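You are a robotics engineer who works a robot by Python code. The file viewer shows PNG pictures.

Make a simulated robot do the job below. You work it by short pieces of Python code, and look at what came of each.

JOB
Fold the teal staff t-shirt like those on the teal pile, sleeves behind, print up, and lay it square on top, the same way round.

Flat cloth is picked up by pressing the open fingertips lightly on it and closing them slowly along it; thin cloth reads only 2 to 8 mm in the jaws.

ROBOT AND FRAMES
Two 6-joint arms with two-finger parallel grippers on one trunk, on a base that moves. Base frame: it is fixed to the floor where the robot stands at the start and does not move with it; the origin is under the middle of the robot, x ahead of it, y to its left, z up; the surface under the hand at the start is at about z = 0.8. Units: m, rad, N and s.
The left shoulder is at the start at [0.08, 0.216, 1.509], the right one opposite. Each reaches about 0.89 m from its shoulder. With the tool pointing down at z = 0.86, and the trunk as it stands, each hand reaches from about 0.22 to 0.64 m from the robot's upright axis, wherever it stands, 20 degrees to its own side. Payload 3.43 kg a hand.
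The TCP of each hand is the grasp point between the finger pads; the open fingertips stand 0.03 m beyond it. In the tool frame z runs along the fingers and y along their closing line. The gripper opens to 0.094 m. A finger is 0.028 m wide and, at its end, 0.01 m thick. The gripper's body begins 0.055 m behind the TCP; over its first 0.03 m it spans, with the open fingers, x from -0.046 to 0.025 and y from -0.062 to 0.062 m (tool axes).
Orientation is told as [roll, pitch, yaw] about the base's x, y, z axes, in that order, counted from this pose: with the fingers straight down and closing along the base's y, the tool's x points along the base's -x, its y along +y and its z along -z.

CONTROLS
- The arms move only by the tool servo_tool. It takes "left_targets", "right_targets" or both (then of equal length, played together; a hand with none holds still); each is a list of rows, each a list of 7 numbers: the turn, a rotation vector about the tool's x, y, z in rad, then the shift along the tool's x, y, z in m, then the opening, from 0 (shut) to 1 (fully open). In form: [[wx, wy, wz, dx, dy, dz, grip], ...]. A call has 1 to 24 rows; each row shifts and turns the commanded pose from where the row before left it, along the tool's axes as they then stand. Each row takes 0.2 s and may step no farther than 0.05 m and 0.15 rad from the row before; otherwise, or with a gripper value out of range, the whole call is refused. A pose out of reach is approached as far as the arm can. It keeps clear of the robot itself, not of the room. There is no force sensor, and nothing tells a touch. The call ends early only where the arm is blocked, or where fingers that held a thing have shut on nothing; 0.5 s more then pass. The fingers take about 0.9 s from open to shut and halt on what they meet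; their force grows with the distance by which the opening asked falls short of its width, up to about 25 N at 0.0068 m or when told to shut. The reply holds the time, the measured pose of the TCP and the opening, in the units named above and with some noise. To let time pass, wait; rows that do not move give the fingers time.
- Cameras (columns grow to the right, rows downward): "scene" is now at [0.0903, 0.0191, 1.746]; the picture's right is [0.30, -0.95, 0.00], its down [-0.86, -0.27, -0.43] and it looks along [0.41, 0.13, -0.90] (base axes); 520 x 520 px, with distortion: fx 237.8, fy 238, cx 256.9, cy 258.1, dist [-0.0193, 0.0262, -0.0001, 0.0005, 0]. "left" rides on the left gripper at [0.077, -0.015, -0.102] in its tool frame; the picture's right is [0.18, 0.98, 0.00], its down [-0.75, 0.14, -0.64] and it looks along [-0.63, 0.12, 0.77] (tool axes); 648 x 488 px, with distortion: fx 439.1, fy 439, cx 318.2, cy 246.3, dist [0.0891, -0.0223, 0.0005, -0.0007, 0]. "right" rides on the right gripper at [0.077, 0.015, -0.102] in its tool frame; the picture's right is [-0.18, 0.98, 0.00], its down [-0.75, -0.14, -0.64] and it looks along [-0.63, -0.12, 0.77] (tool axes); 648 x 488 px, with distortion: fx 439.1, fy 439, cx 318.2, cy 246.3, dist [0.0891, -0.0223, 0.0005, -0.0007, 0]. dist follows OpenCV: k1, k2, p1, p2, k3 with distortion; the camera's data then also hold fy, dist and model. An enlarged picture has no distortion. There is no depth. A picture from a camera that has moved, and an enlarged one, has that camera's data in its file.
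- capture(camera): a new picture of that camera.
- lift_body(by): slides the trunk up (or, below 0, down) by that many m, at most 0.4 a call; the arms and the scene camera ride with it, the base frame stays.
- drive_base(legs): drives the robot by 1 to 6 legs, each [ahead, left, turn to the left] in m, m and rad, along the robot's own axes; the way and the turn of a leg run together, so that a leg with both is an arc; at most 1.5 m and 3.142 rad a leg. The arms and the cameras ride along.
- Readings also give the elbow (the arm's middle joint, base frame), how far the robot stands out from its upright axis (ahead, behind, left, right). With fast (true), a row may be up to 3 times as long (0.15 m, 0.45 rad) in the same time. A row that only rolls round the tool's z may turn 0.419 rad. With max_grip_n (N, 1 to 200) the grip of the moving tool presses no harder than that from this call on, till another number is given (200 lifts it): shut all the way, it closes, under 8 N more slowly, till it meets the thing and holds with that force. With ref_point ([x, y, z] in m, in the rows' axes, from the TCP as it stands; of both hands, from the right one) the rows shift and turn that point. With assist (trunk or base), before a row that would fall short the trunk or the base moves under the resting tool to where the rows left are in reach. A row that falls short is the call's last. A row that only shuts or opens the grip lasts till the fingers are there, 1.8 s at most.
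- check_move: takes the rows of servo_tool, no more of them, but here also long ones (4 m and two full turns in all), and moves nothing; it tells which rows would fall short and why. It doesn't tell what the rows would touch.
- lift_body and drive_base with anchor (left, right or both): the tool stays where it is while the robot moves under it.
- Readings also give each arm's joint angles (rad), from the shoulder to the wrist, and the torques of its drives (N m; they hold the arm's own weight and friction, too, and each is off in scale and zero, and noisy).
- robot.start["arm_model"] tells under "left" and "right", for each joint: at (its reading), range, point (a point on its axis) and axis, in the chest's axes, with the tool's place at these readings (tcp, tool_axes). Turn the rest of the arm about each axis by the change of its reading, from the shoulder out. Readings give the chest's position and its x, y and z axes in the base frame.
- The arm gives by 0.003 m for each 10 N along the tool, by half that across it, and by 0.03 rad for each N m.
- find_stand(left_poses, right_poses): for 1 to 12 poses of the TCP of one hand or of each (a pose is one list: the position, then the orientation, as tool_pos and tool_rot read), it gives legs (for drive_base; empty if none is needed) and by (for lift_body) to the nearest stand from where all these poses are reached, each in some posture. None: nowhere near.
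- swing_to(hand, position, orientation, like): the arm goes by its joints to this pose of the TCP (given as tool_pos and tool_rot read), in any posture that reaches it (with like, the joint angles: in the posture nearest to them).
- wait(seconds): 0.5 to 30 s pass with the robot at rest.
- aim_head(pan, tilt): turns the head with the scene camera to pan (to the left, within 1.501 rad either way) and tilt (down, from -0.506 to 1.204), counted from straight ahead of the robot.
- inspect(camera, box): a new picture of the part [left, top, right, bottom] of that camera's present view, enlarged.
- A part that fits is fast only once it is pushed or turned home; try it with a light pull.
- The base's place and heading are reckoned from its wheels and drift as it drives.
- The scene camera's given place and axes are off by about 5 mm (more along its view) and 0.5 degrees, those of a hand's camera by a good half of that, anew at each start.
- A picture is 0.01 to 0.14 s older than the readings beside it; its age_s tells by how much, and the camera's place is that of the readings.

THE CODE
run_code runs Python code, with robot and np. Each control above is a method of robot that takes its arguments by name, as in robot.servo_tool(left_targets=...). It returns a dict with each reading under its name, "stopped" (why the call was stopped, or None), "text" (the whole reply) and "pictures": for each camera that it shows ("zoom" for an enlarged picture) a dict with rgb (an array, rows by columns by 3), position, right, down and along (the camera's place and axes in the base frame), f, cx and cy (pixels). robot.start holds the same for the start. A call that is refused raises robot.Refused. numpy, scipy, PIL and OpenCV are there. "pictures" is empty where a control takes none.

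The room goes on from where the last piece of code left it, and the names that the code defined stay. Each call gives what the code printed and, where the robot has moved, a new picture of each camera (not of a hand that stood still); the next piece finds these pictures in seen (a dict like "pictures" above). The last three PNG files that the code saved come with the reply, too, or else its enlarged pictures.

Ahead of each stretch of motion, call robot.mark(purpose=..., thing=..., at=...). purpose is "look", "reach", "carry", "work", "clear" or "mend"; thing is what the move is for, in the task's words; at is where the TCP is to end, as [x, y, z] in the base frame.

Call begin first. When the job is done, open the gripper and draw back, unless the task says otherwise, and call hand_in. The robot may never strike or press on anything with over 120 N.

Request:
begin()

```text
The code runs in /workdir/runs/start0.
time: 0.0
left_tool_pos: [0.4385, 0.2874, 1.039]
left_tool_rot: [0.0, 0.0, -0.002]
left_gripper_width: 0.094
left_joint angles: [0.197, 0.065, 0.0, 1.925, 0.0, -1.988, -0.199]
left_joint torques: [-0.15, 10.27, 0.38, 6.82, 0.08, 0.02, 0.05]
left_elbow: [0.139, 0.227, 1.149]
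right_tool_pos: [0.5366, -0.1751, 1.06]
right_tool_rot: [0.002, 0.0, 0.002]
right_gripper_width: 0.094
right_joint angles: [-0.087, 0.325, 0.0, 1.642, 0.002, -1.965, 0.086]
right_joint torques: [0.28, 15.35, -0.47, 5.36, 0.01, 0.04, -0.11]
right_elbow: [0.23, -0.2021, 1.177]
trunk travel left (down, up): [-0.84, 0.0]
robot x, y, heading: [-0.0008, 0.0054, 0.0]
stands out: [0.58, 0.33, 0.35, 0.3]
chest position: [0.0003, -0.0, 1.5084]
chest axes: [[1.0, 0.0, -0.0002], [0.0, 1.0, 0.0], [0.0002, 0.0, 1.0]]
head pan, tilt: [0.309, 1.124]
at 0 s; pictures: scene, right, left
```

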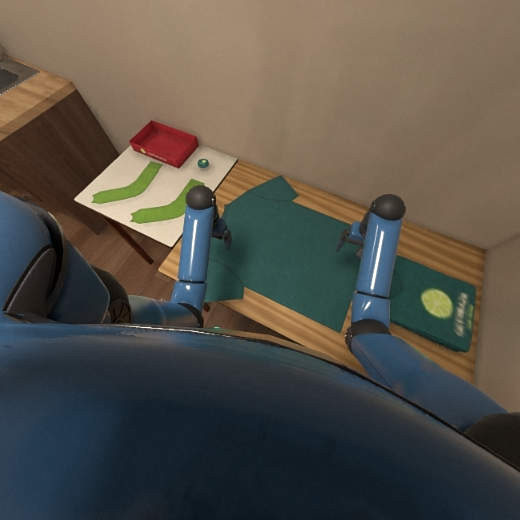

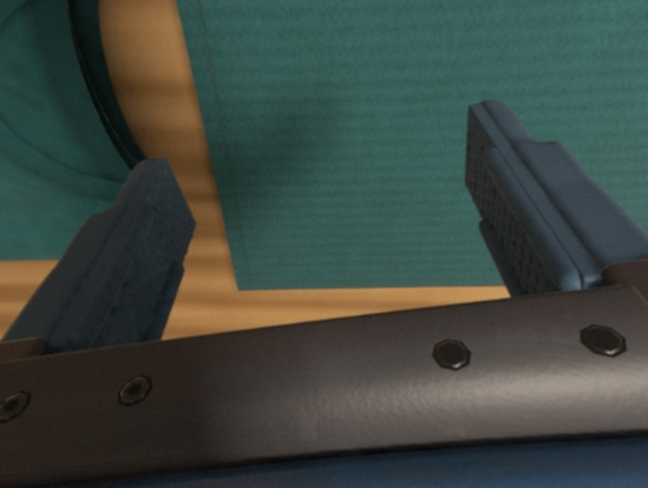

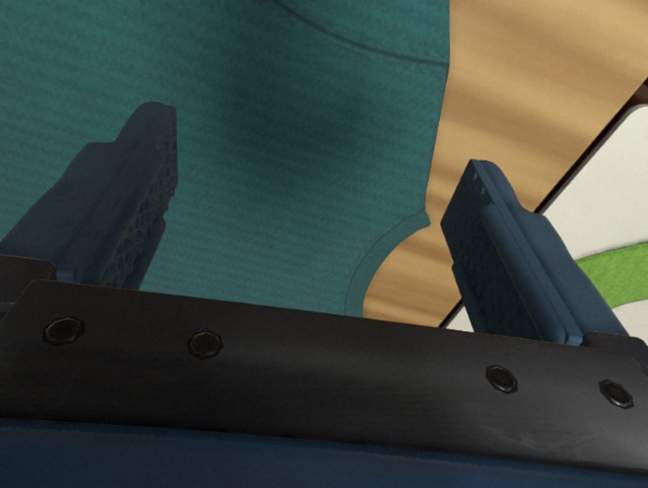

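```python
from PIL import Image
import cv2
print(robot.start.keys())
s=robot.start['pictures']['scene']
print({k:v for k,v in s.items() if k!='rgb'})
print(robot.start['arm_model'])
r=robot.inspect(camera='scene',box=[140,130,340,330]); Image.fromarray(r['pictures']['zoom']['rgb']).save('z1.png'); z1=r['pictures']['zoom']
r=robot.inspect(camera='scene',box=[320,190,500,370]); Image.fromarray(r['pictures']['zoom']['rgb']).save('z2.png'); z2=r['pictures']['zoom']
print({k:v for k,v in z2.items() if k!='rgb'}, z2['rgb'].shape)
```

```text
dict_keys(['stopped', 'text', 'time', 'left_tool_pos', 'left_tool_rot', 'left_gripper_width', 'left_joint angles', 'left_joint torques', 'left_elbow', 'right_tool_pos', 'right_tool_rot', 'right_gripper_width', 'right_joint angles', 'right_joint torques', 'right_elbow', 'trunk travel left (down, up)', 'robot x, y, heading', 'stands out', 'chest position', 'chest axes', 'head pan, tilt', 'pictures', 'arm_model'])
{'position': array([0.0903, 0.0191, 1.746 ]), 'right': array([ 0.304 , -0.9527,  0.    ]), 'down': array([-0.8594, -0.2742, -0.4316]), 'along': array([ 0.4112,  0.1312, -0.9021]), 'f': 237.8, 'cx': 256.9, 'cy': 258.1, 'fy': 238.0, 'dist': array([-0.0193,  0.0262, -0.0001,  0.0005,  0.    ]), 'model': 'radial', 'age_s': 0.041}
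{'left': {'at': [0.19757, 0.06388, 0.0, 1.92475, 0.0, -1.98863, -0.19879], 'range': [[-1.8675, 1.8675], [-1.15192, 2.16421], [0.0, 0.0], [0.03491, 2.56563], [-2.86234, 2.86234], [-2.00713, 2.00713], [-3.00197, 3.00197]], 'point': [[0.0797, 0.2156, 0.1021], [0.0797, 0.2156, 0.0002], [0.0865, 0.217, -0.1083], [0.1387, 0.2274, -0.3591], [0.2445, 0.2486, -0.3516], [0.438, 0.2873, -0.264], [0.438, 0.2873, -0.334]], 'axis': [[-0.0002, 0.0, 1.0], [0.1963, -0.9805, 0.0], [0.0, 0.0, 0.0], [0.1963, -0.9805, 0.0], [-0.8961, -0.1794, -0.4061], [0.1963, -0.9805, 0.0], [-0.0004, 0.0, 1.0]], 'slides': [False, False, False, False, False, False, False], 'tcp': [0.438, 0.2873, -0.469], 'tool_axes': [[-1.0, 0.0012, -0.0004], [0.0012, 1.0, 0.0], [0.0004, 0.0, -1.0]]}, 'right': {'at': [-0.08796, 0.32481, 0.0, 1.64218, 0.00105, -1.96594, 0.08639], 'range': [[-1.8675, 1.8675], [-1.15192, 2.16421], [0.0, 0.0], [0.03491, 2.56563], [-2.86234, 2.86234], [-2.00713, 2.00713], [-3.00197, 3.00197]], 'point': [[0.0797, -0.2157, 0.1021], [0.0797, -0.2157, 0.0002], [0.1143, -0.2126, -0.1028], [0.2299, -0.2024, -0.3314], [0.3375, -0.1929, -0.3263], [0.5359, -0.1754, -0.2429], [0.536, -0.1753, -0.3129]], 'axis': [[0.0002, 0.0, -1.0], [0.0879, -0.9961, 0.0], [0.0, 0.0, 0.0], [0.0879, -0.9961, 0.0], [0.9189, 0.0811, 0.3861], [0.0883, -0.9961, -0.001], [0.0011, 0.0011, -1.0]], 'slides': [False, False, False, False, False, False, False], 'tcp': [0.5362, -0.1752, -0.4479], 'tool_axes': [[-1.0, -0.0021, -0.0011], [-0.0021, 1.0, 0.0011], [0.0011, 0.0011, -1.0]]}}
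{'position': array([0.0903, 0.0191, 1.746 ]), 'right': array([ 0.304 , -0.9527,  0.    ]), 'down': array([-0.8594, -0.2742, -0.4316]), 'along': array([ 0.4112,  0.1312, -0.9021]), 'f': 685.5, 'cx': -178.1, 'cy': 196.6, 'age_s': 0.041} (520, 520, 3)
at 0 s; pictures: z1.png, z2.png
```

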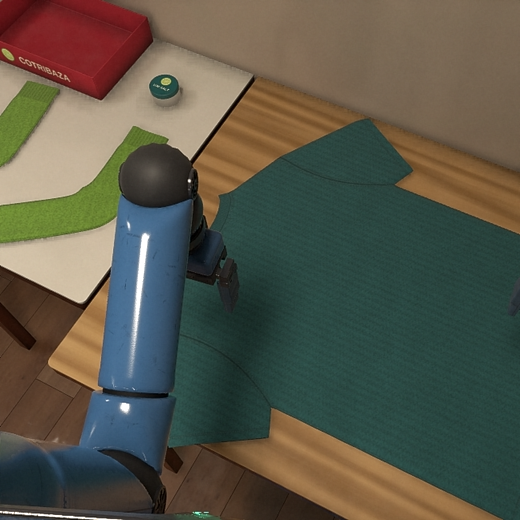

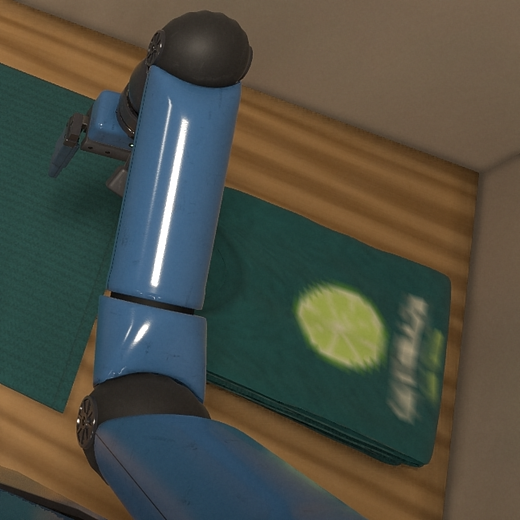

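```python
def proj(pic,P):
    P=np.asarray(P,float); d=P-pic['position']
    x=d@pic['right']; y=d@pic['down']; z=d@pic['along']
    a=x/z; b=y/z
    if 'dist' in pic and pic['dist'] is not None:
        k1,k2,p1,p2,k3=pic['dist']; r2=a*a+b*b
        f=1+k1*r2+k2*r2**2+k3*r2**3
        a,b=a*f+2*p1*a*b+p2*(r2+2*a*a), b*f+p1*(r2+2*b*b)+2*p2*a*b
    u=pic['f']*a+pic['cx']; v=pic.get('fy',pic['f'])*b+pic['cy']
    u=np.where(z>0,u,-1e4)
    return np.stack([u,v],-1)
def ray(pic,u,v):
    fy=pic.get('fy',pic['f'])
    if 'dist' in pic and pic['dist'] is not None:
        K=np.array([[pic['f'],0,pic['cx']],[0,fy,pic['cy']],[0,0,1]])
        a,b=cv2.undistortPoints(np.array([[[u,v]]],float),K,np.array(pic['dist'],float))[0,0]
    else: a=(u-pic['cx'])/pic['f']; b=(v-pic['cy'])/fy
    d=a*pic['right']+b*pic['down']+pic['along']
    return d/np.linalg.norm(d)
def hit(pic,u,v,z=0.8):
    d=ray(pic,u,v); t=(z-pic['position'][2])/d[2]
    return pic['position']+t*d
def ortho(pic,xr=(0.1,0.95),yr=(-0.8,0.6),z=0.8,res=0.0012,grid=True,gain=1.3):
    xs=np.arange(xr[1],xr[0],-res); ys=np.arange(yr[1],yr[0],-res)
    Y,X=np.meshgrid(ys,xs)
    uv=proj(pic,np.stack([X,Y,np.full_like(X,z)],-1)).astype(np.float32)
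    im=cv2.remap(pic['rgb'],uv[...,0],uv[...,1],cv2.INTER_CUBIC)
    im=np.clip(im.astype(float)*gain,0,255).astype(np.uint8)
    if grid:
        ov=im.copy()
        for x in np.arange(np.ceil(xr[0]*10)/10,xr[1],0.1):
            r=int(round((xr[1]-x)/res)); cv2.line(ov,(0,r),(im.shape[1],r),(255,255,255),1); cv2.putText(im,'%.1f'%x,(2,r-2),0,0.45,(255,255,0),1);cv2.putText(ov,'%.1f'%x,(2,r-2),0,0.45,(255,255,0),1)
        for y in np.arange(np.ceil(yr[0]*10)/10,yr[1],0.1):
            c=int(round((yr[1]-y)/res)); cv2.line(ov,(c,0),(c,im.shape[0]),(255,255,255),1); cv2.putText(im,'%.1f'%y,(c+2,12),0,0.45,(255,255,0),1);cv2.putText(ov,'%.1f'%y,(c+2,12),0,0.45,(255,255,0),1)
        im=cv2.addWeighted(im,0.75,ov,0.25,0)
    return im
def save(im,n): Image.fromarray(im).save(n)
r=robot.inspect(camera='scene',box=[150,100,500,450]); z3=r['pictures']['zoom']
save(ortho(z3),'o1.png')
S=robot.start['pictures']
save(ortho(S['right'],xr=(0.2,0.8),yr=(-0.5,0.2)),'o2.png')
save(ortho(S['left'],xr=(0.1,0.7),yr=(0.0,0.7)),'o3.png')
```

```text
at 0 s; pictures: o1.png, o2.png, o3.png
```

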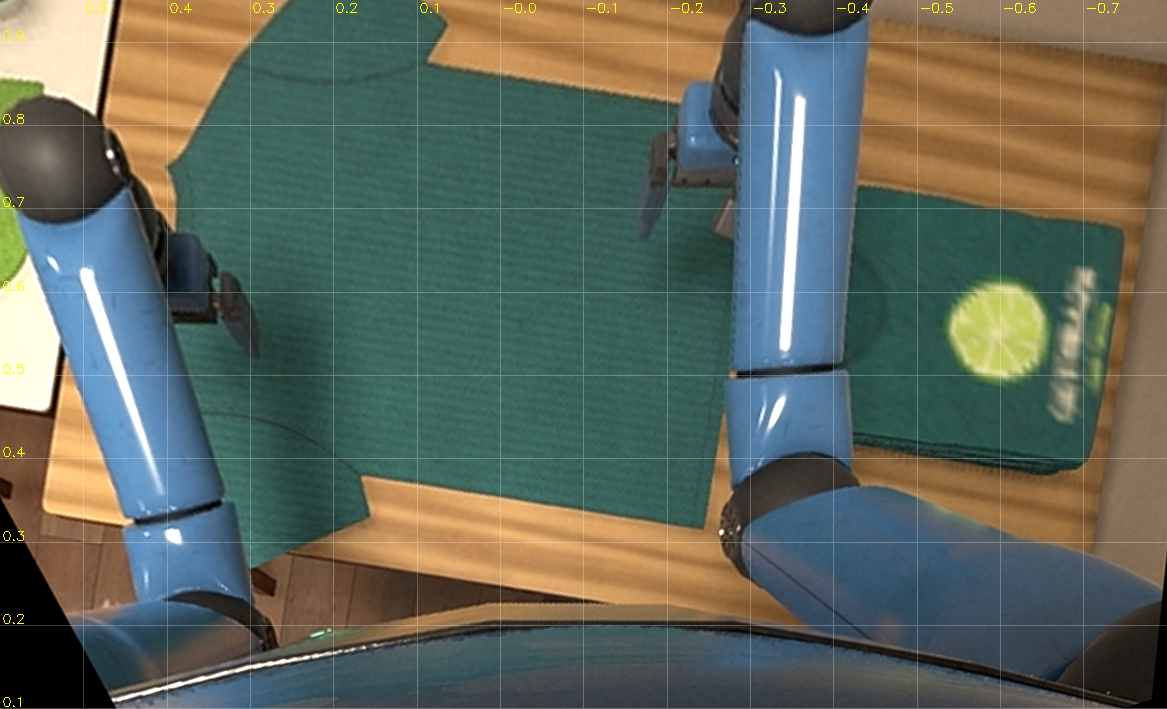

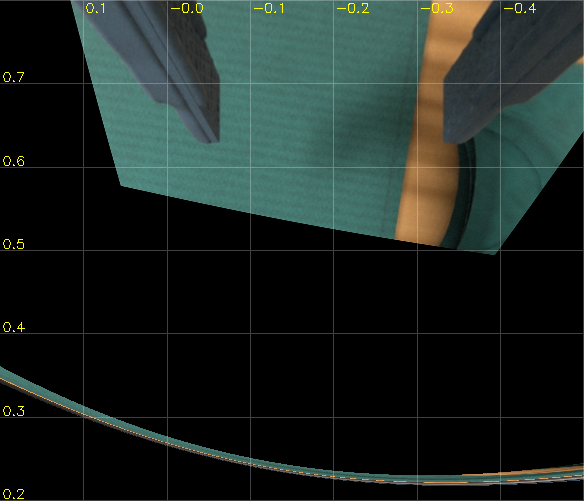

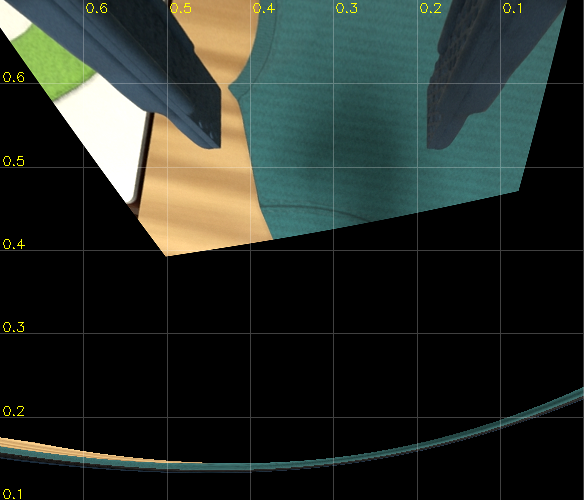

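```python
save(ortho(z3,xr=(0.15,1.2),yr=(-0.85,0.65),res=0.0013),'o1.png')
r=robot.inspect(camera='scene',box=[385,250,485,360]); z4=r['pictures']['zoom']; save(cv2.resize(np.clip(z4['rgb']*1.8,0,255).astype(np.uint8),None,fx=1.7,fy=1.7,interpolation=cv2.INTER_CUBIC),'z4.png')
r=robot.inspect(camera='right',box=[0,0,320,340]); z5=r['pictures']['zoom']; save(np.clip(z5['rgb']*1.6,0,255).astype(np.uint8),'z5.png')
```

```text
at 0 s; pictures: o1.png, z4.png, z5.png
```

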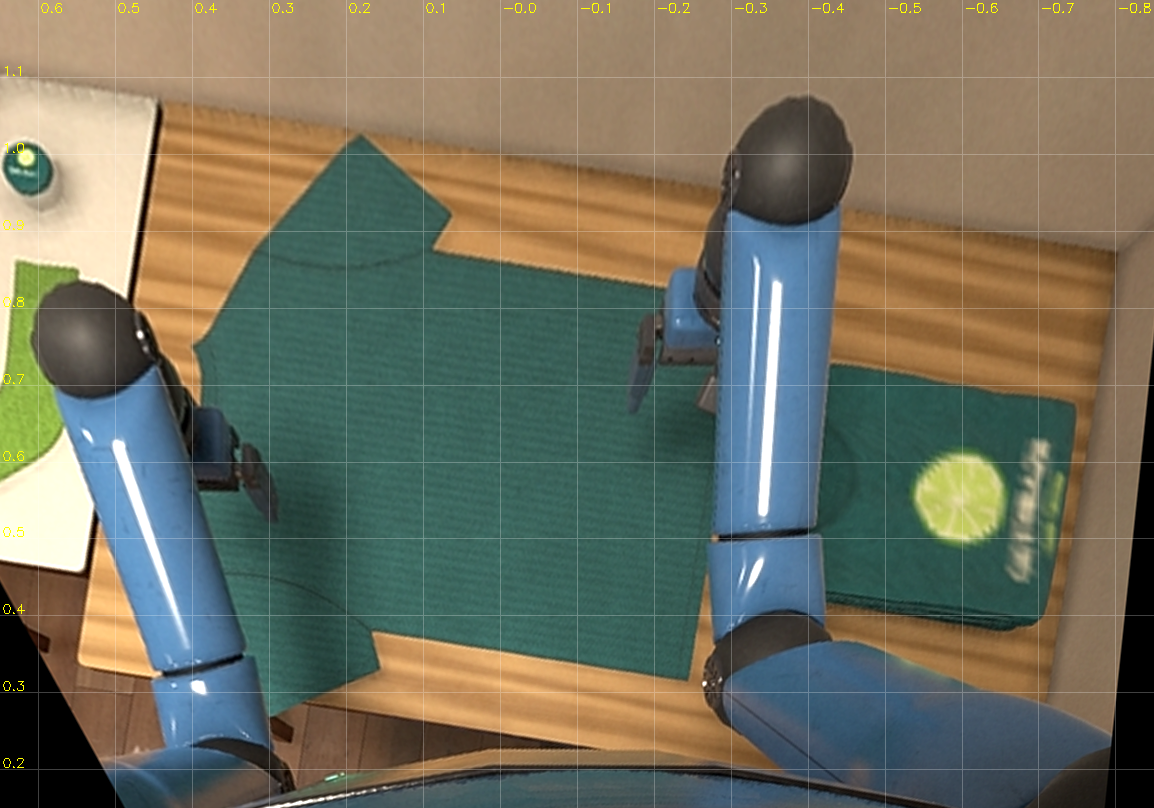

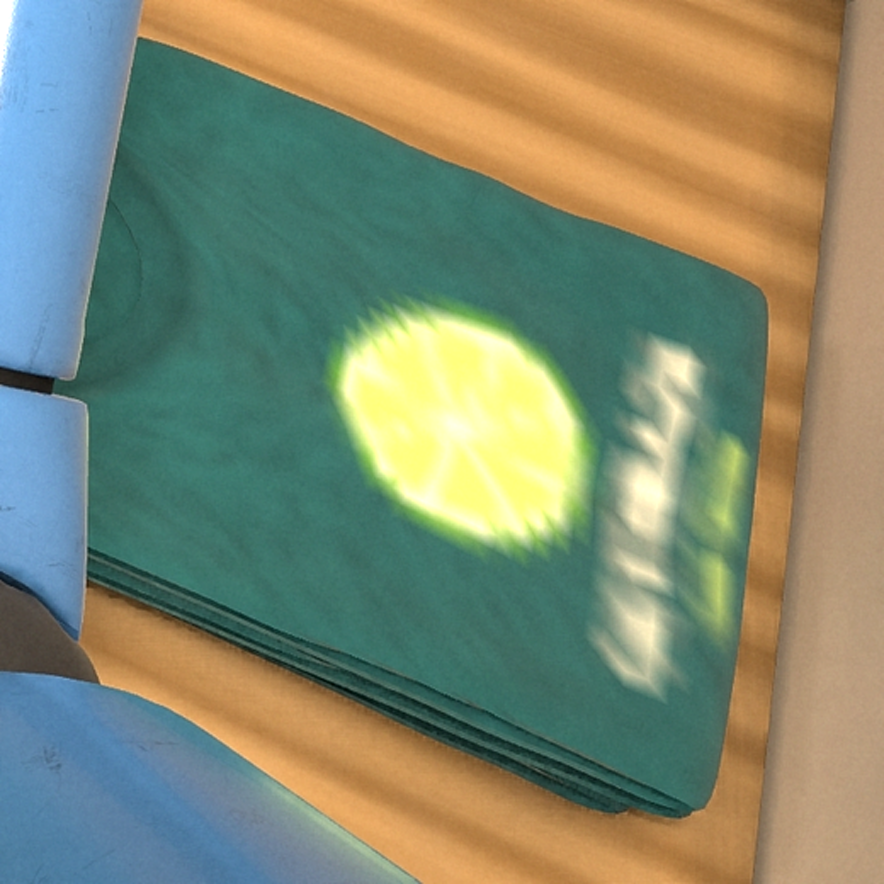

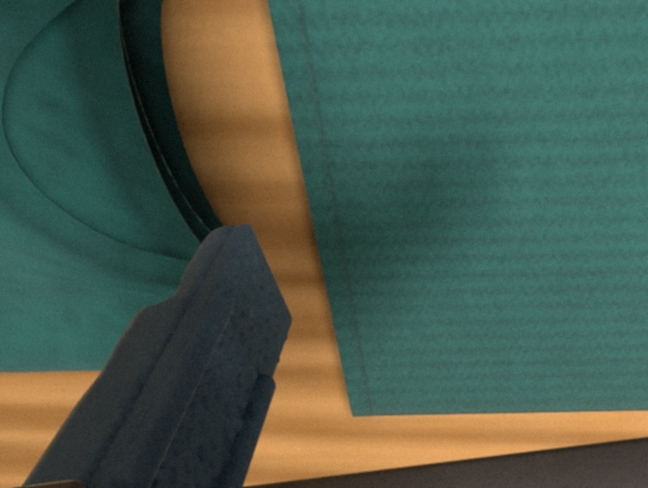

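```python
from scipy.spatial.transform import Rotation as Rot, Slerp
from scipy.optimize import least_squares
R0=np.diag([-1.,1,-1])
def rpy2R(r): return Rot.from_euler('xyz',r).as_matrix()@R0
def R2rpy(R): return Rot.from_matrix(R@R0.T).as_euler('xyz')
TH=np.radians(-9.0)
def Rz(a): return Rot.from_euler('z',a).as_matrix()
def T2B(p): return Rz(TH)@np.asarray(p,float)
def B2T(p): return Rz(-TH)@np.asarray(p,float)
AM=robot.start['arm_model']
def fk(side,q,full=False):
    m=AM[side]; R=np.eye(3); t=np.zeros(3); pts=[]
    for i in range(7):
        p=np.array(m['point'][i]); a=np.array(m['axis'][i]); pts.append(R@p+t)
        if np.linalg.norm(a)<1e-6: continue
        Ri=Rot.from_rotvec(a/np.linalg.norm(a)*(q[i]-m['at'][i])).as_matrix()
        t=t+R@(p-Ri@p); R=R@Ri
    P=R@np.array(m['tcp'])+t; RR=R@np.array(m['tool_axes']).T
    return (P,RR,np.array(pts)) if full else (P,RR)
last=robot.start
def pose(side,r=None):
    r=r or last
    return np.array(r[side+'_tool_pos']),rpy2R(r[side+'_tool_rot'])
for sd in ('left','right'):
    P,R=fk(sd,last[sd+'_joint angles']); print(P+np.array(last['chest position']),R2rpy(R))
def row(p0,R0_,p1,R1,g):
    return list(Rot.from_matrix(R0_.T@R1).as_rotvec())+list(R0_.T@(p1-p0))+[float(g)]
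def chk(side,poses):
    p,R=pose(side); rows=[]
    for (p1,R1) in poses:
        rows.append(row(p,R,np.array(p1),R1,1)); p,R=np.array(p1),R1
    return robot.check_move(**{side+'_targets':rows})
for z in (0.80,0.95,1.1):
    r=chk('left',[([0.35,0.0,z],rpy2R([0,0,-np.pi/2]))]+[([x,0.0,z],rpy2R([0,0,-np.pi/2])) for x in np.arange(0.30,0.0,-0.02)])
    print(z,r['text'])
print(r.keys())
```

```text
[0.43900943 0.2872293  1.03988611] [ 0.00039582 -0.00236053 -0.00198055]
[ 0.53677885 -0.17543661  1.06053235] [ 0.00205327 -0.00197336  0.00189336]
0.8 left hand would fall short: row 8, 9, 10, 11, 12, 13, 14, 15, 16 (row 8: the arm would meet the robot's body; short by 0.014 m and 0.0 rad; no clear posture reaches the last pose from here; it does with the base -0.2 m ahead and 0.0 to the left; with assist the robot looks for a place from which the rows are in reach)
0.95 left hand would fall short: row 8, 9, 10, 11, 12, 13, 14, 15, 16 (row 8: the arm would meet the robot's body; short by 0.014 m and 0.0 rad; no clear posture reaches the last pose from here; it does with the base -0.2 m ahead and 0.0 to the left; with assist the robot looks for a place from which the rows are in reach)
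1.1 left hand would fall short: row 1, 2, 3, 4, 5, 6, 7, 8, 9, 10, 11, 12, 13, 14, 15, 16 (row 1: joint 5 at its end (1 is at the shoulder); short by 0.27 m and 1.379 rad; no clear posture reaches the last pose from here; it does with the base -0.6 m ahead and 0.0 to the left; with assist the robot looks for a place from which the rows are in reach)
dict_keys(['stopped', 'text', 'left hand would fall short', 'pictures'])
at 0 s; pictures: scene
```

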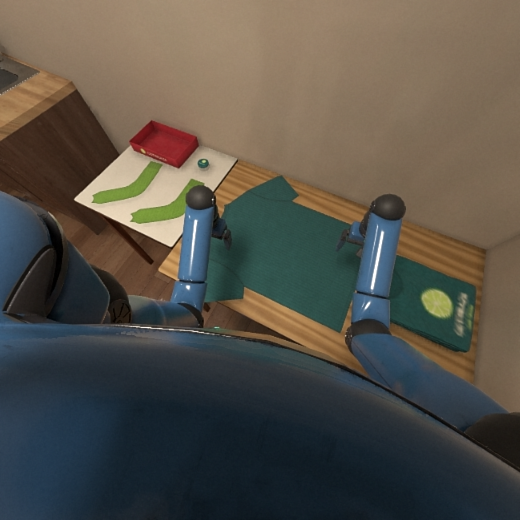

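```python
IDX=[0,1,3,4,5,6]
def ik(side,p,R,chest,heading,q0):
    m=AM[side]; lo=np.array([m['range'][i][0] for i in IDX]); hi=np.array([m['range'][i][1] for i in IDX])
    H=Rz(heading); pc=H.T@(np.asarray(p)-np.asarray(chest)); Rc=H.T@R
    def f(x):
        q=np.zeros(7); q[IDX]=x; P,RR=fk(side,q)
        return np.r_[P-pc,0.2*Rot.from_matrix(RR@Rc.T).as_rotvec()]
    x0=np.clip(np.array(q0)[IDX],lo+1e-3,hi-1e-3)
    s=least_squares(f,x0,bounds=(lo,hi),xtol=1e-5,ftol=1e-8,max_nfev=40)
    q=np.zeros(7); q[IDX]=s.x
    return q,float(np.linalg.norm(s.fun))
def Rt(yaw=0,tilt=0,side=0):
    # table-frame tool orientation: tilt>0 points the fingers forward (+u), side>0 points them to the left; then yaw
    return Rz(TH+yaw)@Rot.from_euler('x',side).as_matrix()@Rot.from_euler('y',-tilt).as_matrix()@R0
CMD={sd:list(pose(sd,robot.start))+[1.0] for sd in ('left','right')}
def mkrows(side,path):
    p,R,g=CMD[side]; rows=[]
    for (p1,R1,g1) in path:
        rows.append(row(p,R,np.array(p1,float),R1,g1)); p,R=np.array(p1,float),R1
    return rows
def status(r=None):
    r=r or last
    for sd in ('left','right'):
        p,R=pose(sd,r); pc,Rc,g=CMD[sd]
        print(sd,'T',np.round(B2T(p),4),'err mm',np.round(1000*B2T(p-pc),1),'rot err',np.round(Rot.from_matrix(R@Rc.T).as_rotvec(),3),'w',r[sd+'_gripper_width'],'q',r[sd+'_joint angles'],'tq',r[sd+'_joint torques'])
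    print('t',r['time'],'chest',r['chest position'],'base',r['robot x, y, heading'],'out',r['stands out'],'stopped',r['stopped'])
def go(left=None,right=None,check=True,**kw):
    global last
    paths={k:v for k,v in (('left',left),('right',right)) if v is not None}
    n=len(next(iter(paths.values())))
    for i in range(0,n,24):
        a={sd+'_targets':mkrows(sd,P[i:i+24]) for sd,P in paths.items()}
        if check:
            c=robot.check_move(**a)
            if 'would fall short: row' in c['text']:
                print('CHECK',c['text']); raise RuntimeError('would fall short')
        last=robot.servo_tool(**a,**kw)
        for sd,P in paths.items():
            e=P[i:i+24][-1]; CMD[sd]=[np.array(e[0],float),e[1],e[2]]
        if last['stopped']:
            print('STOPPED',last['text']); raise RuntimeError('stopped')
    return last
def ease(n): 
    t=np.arange(1,n+1)/n
    return 0.5*t+0.5*(0.5-0.5*np.cos(np.pi*t))
def bez(pts,t):
    pts=[np.array(p,float) for p in pts]
    while len(pts)>1: pts=[(1-t)*a+t*b for a,b in zip(pts[:-1],pts[1:])]
    return pts[0]
def slerp(Ra,Rb,t): return Ra@Rot.from_rotvec(t*Rot.from_matrix(Ra.T@Rb).as_rotvec()).as_matrix()
def seg(start,pT,R1,g1,n,via=()):
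    p,R,g=start; pts=[p]+[T2B(v) for v in via]+[T2B(pT)]
    return [(bez(pts,t),slerp(R,R1,t),g+(g1-g)*t) for t in ease(n)]
ch=last['chest position']
for sd,pts in (('left',[(0.275,0.315,0.83),(0.4575,0.315,1.0),(0.64,0.315,0.84)]),('right',[(0.365,-0.15,0.83),(0.4575,-0.15,0.92),(0.55,-0.15,0.84)])):
    q=last[sd+'_joint angles']
    for p in pts:
        q,e=ik(sd,T2B(p),Rt(),ch,0,q); print(sd,p,np.round(q,2),round(e,4))
L=seg(CMD['left'],(0.275,0.315,0.89),Rt(),0.6,8); Rr=seg(CMD['right'],(0.367,-0.15,0.89),Rt(),0.6,8)
print(robot.check_move(left_targets=mkrows('left',L),right_targets=mkrows('right',Rr))['text'])
```

```text
left (0.275, 0.315, 0.83) [ 0.21 -0.25  0.    1.57 -0.   -1.33 -0.37] 0.0
left (0.4575, 0.315, 1.0) [ 0.06  0.19  0.    1.64 -0.   -1.83 -0.21] 0.0
left (0.64, 0.315, 0.84) [-0.01  0.78  0.    0.22 -0.   -0.83 -0.15] 0.0606
right (0.365, -0.15, 0.83) [-0.04 -0.22  0.    1.55 -0.   -1.33  0.2 ] 0.0
right (0.4575, -0.15, 0.92) [ 0.01 -0.02  0.    1.64 -0.   -1.62  0.15] 0.0
right (0.55, -0.15, 0.84) [ 0.04  0.32  0.    0.95 -0.   -1.26  0.12] 0.0
every row is in reach
at 0 s; pictures: scene
```

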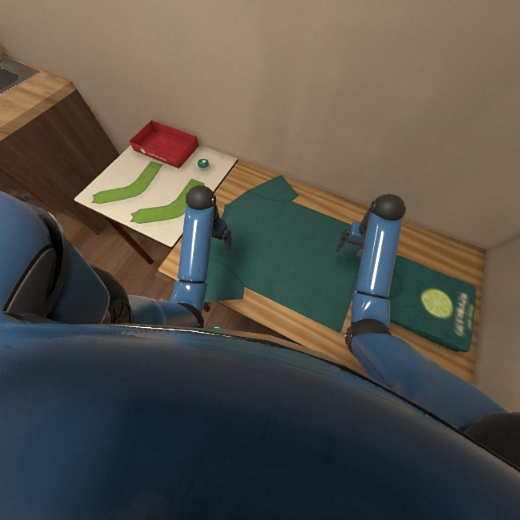

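```python
def RR(yaw=0,tilt=0,side=0): return Rz(-TH)@Rt(yaw,tilt,side)
print(chk('left',[([0.3,0.25,0.9],RR()),([0.185,0.245,0.83],RR()),([0.16,0.245,0.83],RR()),([0.14,0.245,0.83],RR()),([0.12,0.245,0.83],RR())])['text'])
for y in (0.08,0.15):
    print(y,chk('left',[([0.3,y,0.85],RR(-np.pi/2))]+[([x,y,0.85],RR(-np.pi/2)) for x in np.arange(0.22,0.0,-0.02)])['text'][:170])
def chestat(u,v,dz): c=T2B([u,v,1.5084+dz]); return c
for dz,tilt in ((-0.2,45),(-0.25,40),(-0.25,45),(-0.3,40),(-0.3,35)):
  for sd,pts in (('left',[(0.925,0.315),(0.7425,0.315,1.0),(0.56,0.315)]),('right',[(0.833,-0.15),(0.65,-0.15)])):
    q=np.array(last[sd+'_joint angles'])
    for p in pts:
        R=Rt(0,np.radians(tilt)); tip=T2B([p[0],p[1],p[2] if len(p)>2 else 0.81])
        q1,e=ik(sd,tip-0.03*R[:,2],R,chestat(0.09,0.07,dz),TH,q); 
        el=fk(sd,q1,True)[2][3]
        print(dz,tilt,sd,p,np.round(q1,2),round(e,4),'elbow',np.round(el+[0.09,0.07,1.5084+dz],2))
```

```text
left hand would fall short: row 3, 4, 5 (row 3: the arm would meet the robot's body; short by 0.025 m and 0.0 rad; no clear posture reaches the last pose from here; it does with the base 0.1 m ahead and 0.0 to the left; it does with the tool turned by [0.192, 0.192, 0.0] rad about the base axes; with assist the robot looks for a place from which the rows are in reach)
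0.08 left hand would fall short: row 6, 7, 8, 9, 10, 11, 12 (row 6: the arm would meet the robot's body; short by 0.016 m and 0.0 rad; no clear posture reaches the last pose f
0.15 left hand would fall short: row 8, 9, 10, 11, 12 (row 8: the arm would meet the robot's body; short by 0.011 m and 0.0 rad; no clear posture reaches the last pose from he
-0.2 45 left (0.925, 0.315) [ 0.05  0.82  0.    0.5   0.07 -0.54 -0.09] 0.0 elbow [0.46 0.3  1.09]
-0.2 45 left (0.7425, 0.315, 1.0) [ 0.07  0.32  0.    2.    0.05 -1.54 -0.05] 0.0 elbow [0.32 0.3  0.98]
-0.2 45 left (0.56, 0.315) [ 0.13 -0.36  0.    2.11  0.11 -0.97 -0.16] 0.0 elbow [0.08 0.27 0.96]
-0.2 45 right (0.833, -0.15) [ 0.01  0.41  0.    1.23  0.01 -0.86 -0.01] 0.0 elbow [ 0.35 -0.15  0.99]
-0.2 45 right (0.65, -0.15) [ 0.01 -0.11  0.    1.9   0.01 -1.   -0.02] 0.0 elbow [ 0.17 -0.15  0.94]
-0.25 40 left (0.925, 0.315) [ 0.05  0.81  0.    0.73  0.04 -0.84 -0.06] 0.0 elbow [0.46 0.3  1.04]
-0.25 40 left (0.7425, 0.315, 1.0) [ 0.07  0.47  0.    2.    0.05 -1.78 -0.04] 0.0 elbow [0.37 0.3  0.95]
-0.25 40 left (0.56, 0.315) [ 0.12 -0.28  0.    2.25  0.08 -1.28 -0.12] 0.0 elbow [0.1  0.28 0.9 ]
-0.25 40 right (0.833, -0.15) [ 0.01  0.46  0.    1.35  0.01 -1.11 -0.01] 0.0 elbow [ 0.36 -0.15  0.95]
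-0.25 40 right (0.65, -0.15) [ 0.01 -0.04  0.    2.02  0.01 -1.29 -0.01] 0.0 elbow [ 0.19 -0.15  0.9 ]
-0.25 45 left (0.925, 0.315) [ 0.05  0.74  0.    0.81  0.05 -0.77 -0.07] 0.0 elbow [0.44 0.3  1.02]
-0.25 45 left (0.7425, 0.315, 1.0) [ 0.07  0.41  0.    2.05  0.05 -1.68 -0.05] 0.0 elbow [0.35 0.3  0.94]
-0.25 45 left (0.56, 0.315) [ 0.13 -0.34  0.    2.25  0.1  -1.13 -0.14] 0.0 elbow [0.08 0.27 0.9 ]
-0.25 45 right (0.833, -0.15) [ 0.01  0.41  0.    1.38  0.01 -1.01 -0.01] 0.0 elbow [ 0.35 -0.15  0.94]
-0.25 45 right (0.65, -0.15) [ 0.01 -0.09  0.    2.03  0.01 -1.16 -0.01] 0.0 elbow [ 0.17 -0.15  0.89]
-0.3 40 left (0.925, 0.315) [ 0.05  0.8   0.    0.91  0.04 -1.01 -0.06] 0.0 elbow [0.45 0.3  0.98]
-0.3 40 left (0.7425, 0.315, 1.0) [ 0.07  0.58  0.    2.03  0.05 -1.91 -0.04] 0.0 elbow [0.4  0.3  0.93]
-0.3 40 left (0.56, 0.315) [ 0.12 -0.23  0.    2.38  0.08 -1.46 -0.1 ] 0.0 elbow [0.13 0.28 0.85]
-0.3 40 right (0.833, -0.15) [ 0.01  0.49  0.    1.46  0.01 -1.25 -0.01] 0.0 elbow [ 0.37 -0.15  0.91]
-0.3 40 right (0.65, -0.15) [ 0.01  0.02  0.    2.13  0.01 -1.45 -0.01] 0.0 elbow [ 0.21 -0.15  0.85]
-0.3 35 left (0.925, 0.315) [ 0.05  0.87  0.    0.81  0.03 -1.07 -0.05] 0.0 elbow [0.47 0.3  1.  ]
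-0.3 35 left (0.7425, 0.315, 1.0) [ 0.07  0.63  0.    1.97  0.04 -1.99 -0.04] 0.0 elbow [0.41 0.3  0.94]
-0.3 35 left (0.56, 0.315) [ 0.11 -0.16  0.    2.36  0.07 -1.59 -0.09] 0.0 elbow [0.15 0.28 0.84]
-0.3 35 right (0.833, -0.15) [ 0.01  0.55  0.    1.41  0.   -1.34 -0.01] 0.0 elbow [ 0.39 -0.15  0.92]
-0.3 35 right (0.65, -0.15) [ 0.01  0.08  0.    2.11  0.01 -1.57 -0.01] 0.0 elbow [ 0.23 -0.15  0.85]
at 0 s; pictures: scene
```

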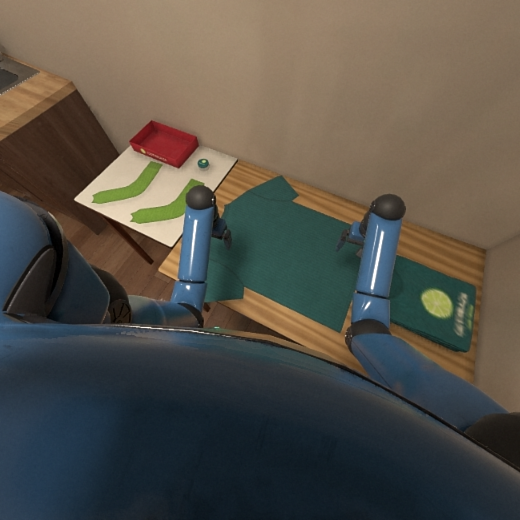

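```python
def sync():
    for sd in ('left','right'):
        p,R=pose(sd); CMD[sd]=[p,R,CMD[sd][2]]
robot.mark(purpose='reach',thing='teal staff t-shirt, near sleeve and hem corner',at=list(T2B([0.275,0.315,0.83])))
last=robot.drive_base(legs=[[0.075,0.064,float(TH)]])
print(last['text'])
last=robot.aim_head(pan=-0.05,tilt=1.05)
sync(); status()
```

```text
time: 1.9
left_tool_pos: [0.5566, 0.2737, 1.038]
left_tool_rot: [-0.002, 0.002, -0.159]
left_gripper_width: 0.094
left_joint angles: [0.197, 0.065, 0.0, 1.925, 0.0, -1.988, -0.199]
left_joint torques: [-0.31, 10.4, 0.53, 6.58, 0.1, -0.08, 0.08]
left_elbow: [0.25, 0.261, 1.149]
right_tool_pos: [0.5809, -0.1986, 1.0588]
right_tool_rot: [0.0, 0.002, -0.157]
right_gripper_width: 0.094
right_joint angles: [-0.087, 0.325, 0.0, 1.641, 0.002, -1.965, 0.086]
right_joint torques: [-0.37, 15.47, 0.24, 5.33, 0.05, -0.05, -0.04]
right_elbow: [0.272, -0.178, 1.177]
trunk travel left (down, up): [-0.84, 0.0]
robot x, y, heading: [0.0747, 0.061, -0.157]
stands out: [0.58, 0.4, 0.35, 0.35]
chest position: [0.0795, 0.0593, 1.5084]
chest axes: [[0.9875, -0.1578, -0.002], [0.1578, 0.9875, -0.001], [0.0021, 0.0007, 1.0]]
head pan, tilt: [0.309, 1.124]
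left T [0.5052 0.3563 1.0389] err mm [0. 0. 0.] rot err [0. 0. 0.] w 0.094 q [0.197, 0.065, 0.0, 1.925, 0.0, -1.99, -0.199] tq [-0.28, 10.33, 0.58, 6.65, 0.09, 0.03, 0.07]
right T [ 0.603  -0.1064  1.0596] err mm [0. 0. 0.] rot err [0. 0. 0.] w 0.094 q [-0.087, 0.325, 0.0, 1.641, 0.002, -1.965, 0.086] tq [-0.31, 14.67, -0.64, 5.65, 0.06, 0.02, -0.03]
t 3.1 chest [0.0769, 0.0583, 1.5084] base [0.0744, 0.0608, -0.157] out [0.58, 0.4, 0.35, 0.35] stopped None
at 3 s; pictures: scene, right, left
```

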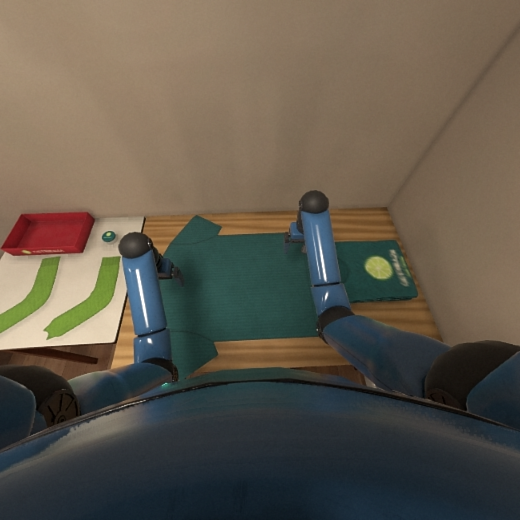

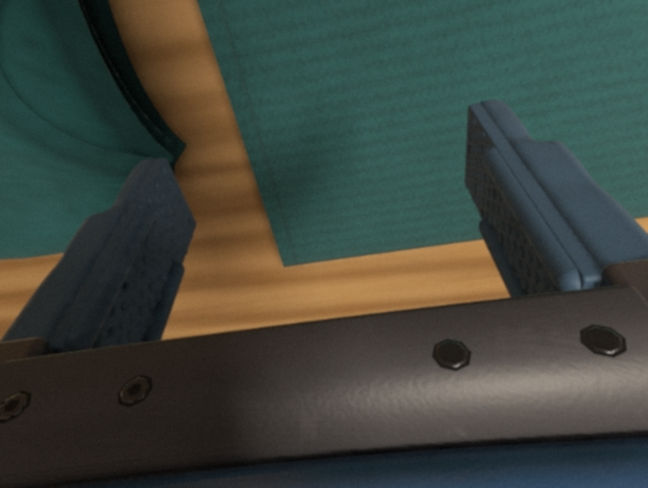

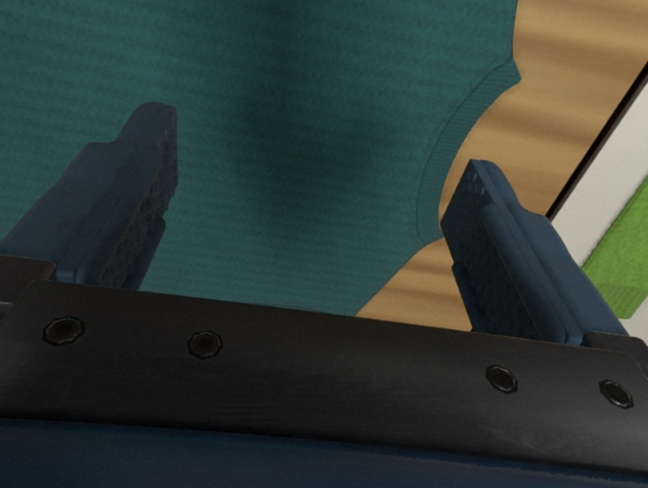

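```python
def orthoT(pic,ur=(0.2,1.03),vr=(-0.7,0.62),z=0.8,res=0.001,grid=True,gain=1.4):
    us=np.arange(ur[1],ur[0],-res); vs=np.arange(vr[1],vr[0],-res)
    V,U=np.meshgrid(vs,us)
    P=np.stack([U,V,np.full_like(U,z)],-1)@Rz(TH).T
    uv=proj(pic,P).astype(np.float32)
    d=P-pic['position']; bad=(d@pic['along'])<0.45*np.linalg.norm(d,axis=-1); uv[bad]=-1000
    im=cv2.remap(pic['rgb'],uv[...,0],uv[...,1],cv2.INTER_CUBIC)
    im=np.clip(im.astype(float)*gain,0,255).astype(np.uint8)
    if grid:
        ov=im.copy()
        for x in np.arange(np.ceil(ur[0]*10)/10,ur[1],0.1):
            r=int(round((ur[1]-x)/res)); cv2.line(ov,(0,r),(im.shape[1],r),(255,255,255),1)
            for I in (im,ov): cv2.putText(I,'%.1f'%x,(2,r-2),0,0.45,(255,255,0),1)
        for y in np.arange(np.ceil(vr[0]*10)/10,vr[1],0.1):
            c=int(round((vr[1]-y)/res)); cv2.line(ov,(c,0),(c,im.shape[0]),(255,255,255),1)
            for I in (im,ov): cv2.putText(I,'%.1f'%y,(c+2,12),0,0.45,(255,255,0),1)
        im=cv2.addWeighted(im,0.8,ov,0.2,0)
    return im
def mosaic(ur=(0.2,1.03),vr=(-0.7,0.62),z=0.8,res=0.001,gain=1.4):
    sc=robot.capture(camera='scene')['pictures']['scene']
    out=orthoT(sc,ur,vr,z,res,True,gain)
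    C=np.array([T2B([u,v,z]) for u in ur for v in vr]); px=proj(sc,C)
    x0,y0=np.clip(px.min(0)-3,0,520); x1,y1=np.clip(px.max(0)+3,0,520)
    h=y1-y0; k=max(1,int(np.ceil((x1-x0)/h))); zs=[]
    for xs in np.linspace(x0,max(x0,x1-h),k):
        zp=robot.inspect(camera='scene',box=[int(xs),int(y0),int(min(520,xs+h)),int(y1)])['pictures']['zoom']; zs.append(zp)
        o=orthoT(zp,ur,vr,z,res,True,gain); m=orthoT({**zp,'rgb':np.full_like(zp['rgb'],255)},ur,vr,z,res,False,1)[...,0]>250
        m=cv2.erode(m.astype(np.uint8),np.ones((7,7)),borderValue=1)>0; out[m]=o[m]
    return out,zs
def tri(obs):
    A=np.zeros((3,3)); b=np.zeros(3)
    for pic,u,v in obs:
        d=ray(pic,u,v); M=np.eye(3)-np.outer(d,d); A+=M; b+=M@pic['position']
    P=np.linalg.solve(A,b); return B2T(P),[np.round(proj(p,P)-[u,v],1) for p,u,v in obs]
S1=dict(seen)
print('far hem',tri([(S['right'],237.5,290),(S1['right'],284,266.5)]))
print('near neck',tri([(S['left'],430,224),(S1['left'],521,79)]))
for n,p,u,v in (('far hem0',S['right'],237.5,290),('far hem1',S1['right'],284,266.5),('neck0',S['left'],430,224),('neck1',S1['left'],521,79)): print(n,B2T(hit(p,u,v)))
print('pile far neck',B2T(hit(S1['right'],185,145,0.8)),B2T(hit(S1['right'],172,167,0.84)))
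o,zs1=mosaic(); save(o,'o1.png')
save(orthoT(S1['right'],(0.5,1.0),(-0.45,0.1),res=0.0007),'o2.png')
```

```text
far hem (array([ 0.8379425 , -0.18633267,  0.80864265]), [array([-0.,  0.]), array([-0., -0.])])
near neck (array([0.51918251, 0.51269324, 0.80419905]), [array([0.2, 0.1]), array([-0.2, -0. ])])
far hem0 [ 0.84672496 -0.18880396  0.8       ]
far hem1 [ 0.84559058 -0.18867119  0.8       ]
neck0 [0.52171158 0.51485397 0.8       ]
neck1 [0.52030893 0.51496898 0.8       ]
pile far neck [ 0.68611424 -0.24063917  0.8       ] [ 0.68513515 -0.24187855  0.84      ]
at 3 s; pictures: o1.png, o2.png
```

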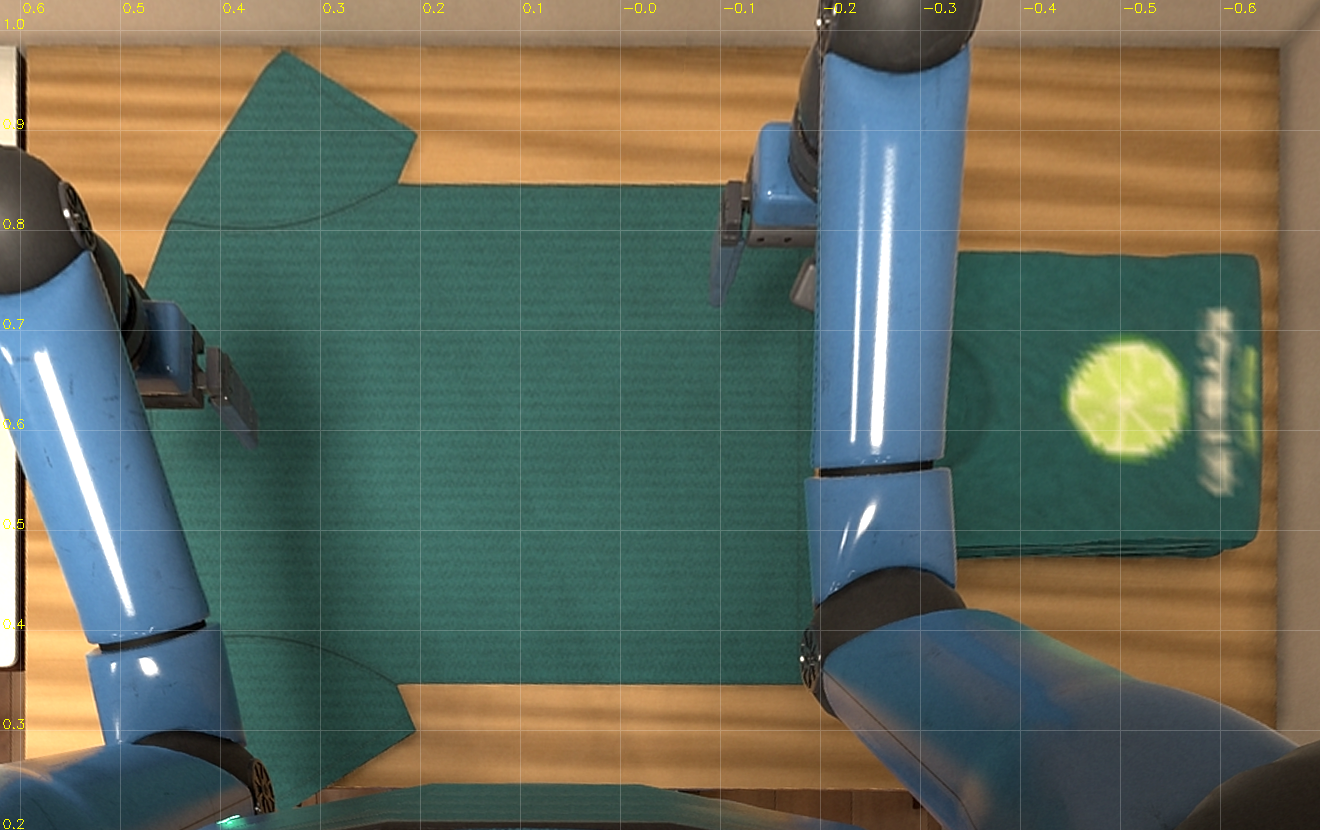

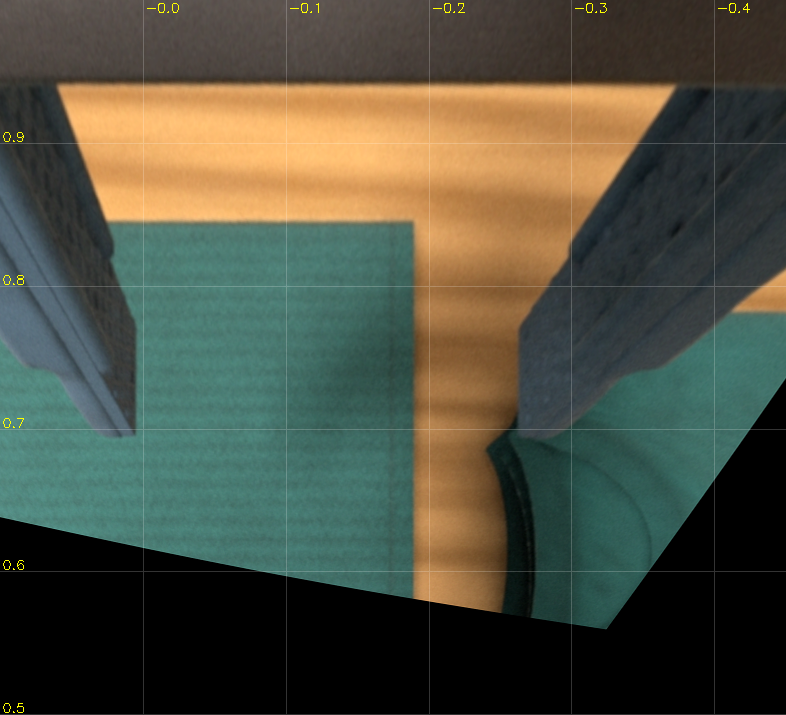

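```python
robot.mark(purpose='reach',thing='teal staff t-shirt, near sleeve and hem corner',at=list(T2B([0.280,0.312,0.83])))
L=seg(CMD['left'],(0.280,0.312,0.858),Rt(),0.55,10,via=[(0.31,0.32,0.98)])
Rr=seg(CMD['right'],(0.362,-0.152,0.858),Rt(),0.55,10,via=[(0.39,-0.145,0.98)])
go(L,Rr); status()
```

```text
left T [0.2797 0.3118 0.8584] err mm [-0.3 -0.2  0.4] rot err [-0.    -0.002 -0.002] w 0.051 q [0.201, -0.56, 0.0, 1.869, 0.0, -1.306, -0.201] tq [-0.62, -2.23, 0.53, 6.84, 0.07, -0.06, 0.09]
right T [ 0.3619 -0.1527  0.8583] err mm [-0.1 -0.7  0.3] rot err [ 0.     0.002 -0.002] w 0.051 q [0.028, -0.351, 0.0, 1.745, 0.0, -1.396, -0.028] tq [-0.64, 1.6, -0.33, 5.49, -0.01, -0.01, -0.05]
t 5.8 chest [0.0762, 0.0582, 1.5084] base [0.0744, 0.0608, -0.157] out [0.34, 0.4, 0.34, 0.35] stopped None
at 6 s; pictures: scene, right, left
```

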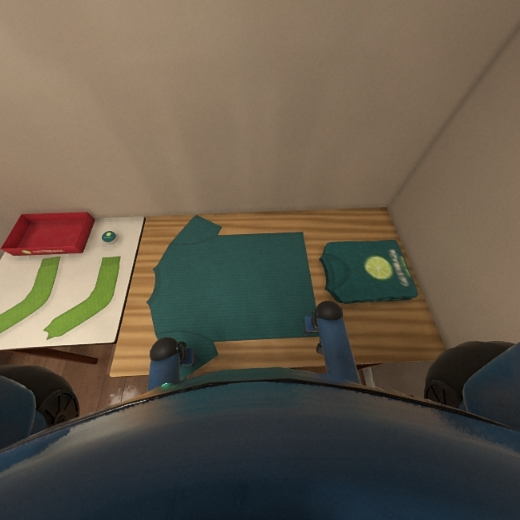

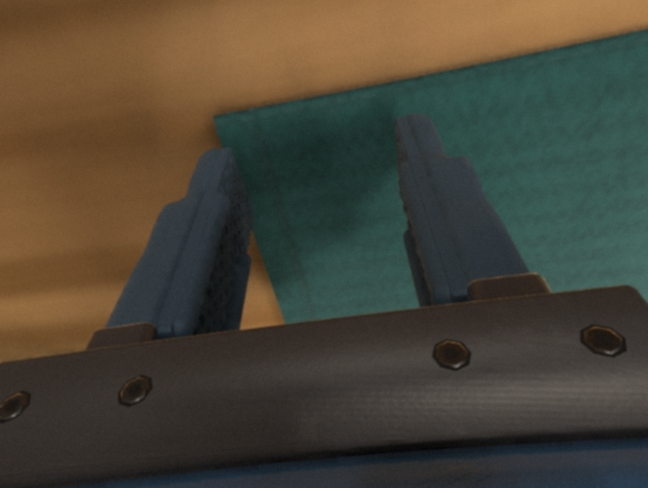

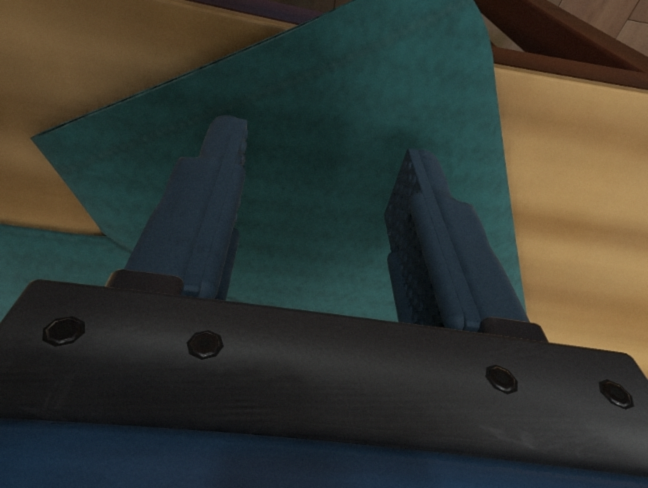

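```python
S2=dict(seen)
for z in (0.795,0.8,0.805):
    print(z,'hem',B2T(hit(S2['right'],215,116,z)),'slv',B2T(hit(S2['left'],31,137,z)),'armpit',B2T(hit(S2['left'],103,233,z)))
print('hem scene0',B2T(hit(z2,63,413)))
o,zs2=mosaic(); save(o,'o1.png'); O_start=o
o,zp=mosaic((0.42,0.82),(-0.66,-0.18),z=0.838,res=0.0005,gain=1.8); save(o,'o2.png'); ZP0=zp
r=robot.inspect(camera='left',box=[0,0,324,244]); save(np.clip(r['pictures']['zoom']['rgb']*2.0,0,255).astype(np.uint8),'z.png')
```

```text
0.795 hem [ 0.34842711 -0.18955891  0.795     ] slv [0.30470965 0.20131567 0.795     ] armpit [0.35001467 0.22201751 0.795     ]
0.8 hem [ 0.34651066 -0.18796159  0.8       ] slv [0.30163004 0.20422817 0.8       ] armpit [0.34556715 0.22430494 0.8       ]
0.805 hem [ 0.34459422 -0.18636427  0.805     ] slv [0.29855043 0.20714066 0.805     ] armpit [0.34111964 0.22659238 0.805     ]
hem scene0 [ 0.3496975  -0.19318074  0.8       ]
at 6 s; pictures: o1.png, o2.png, z.png
```

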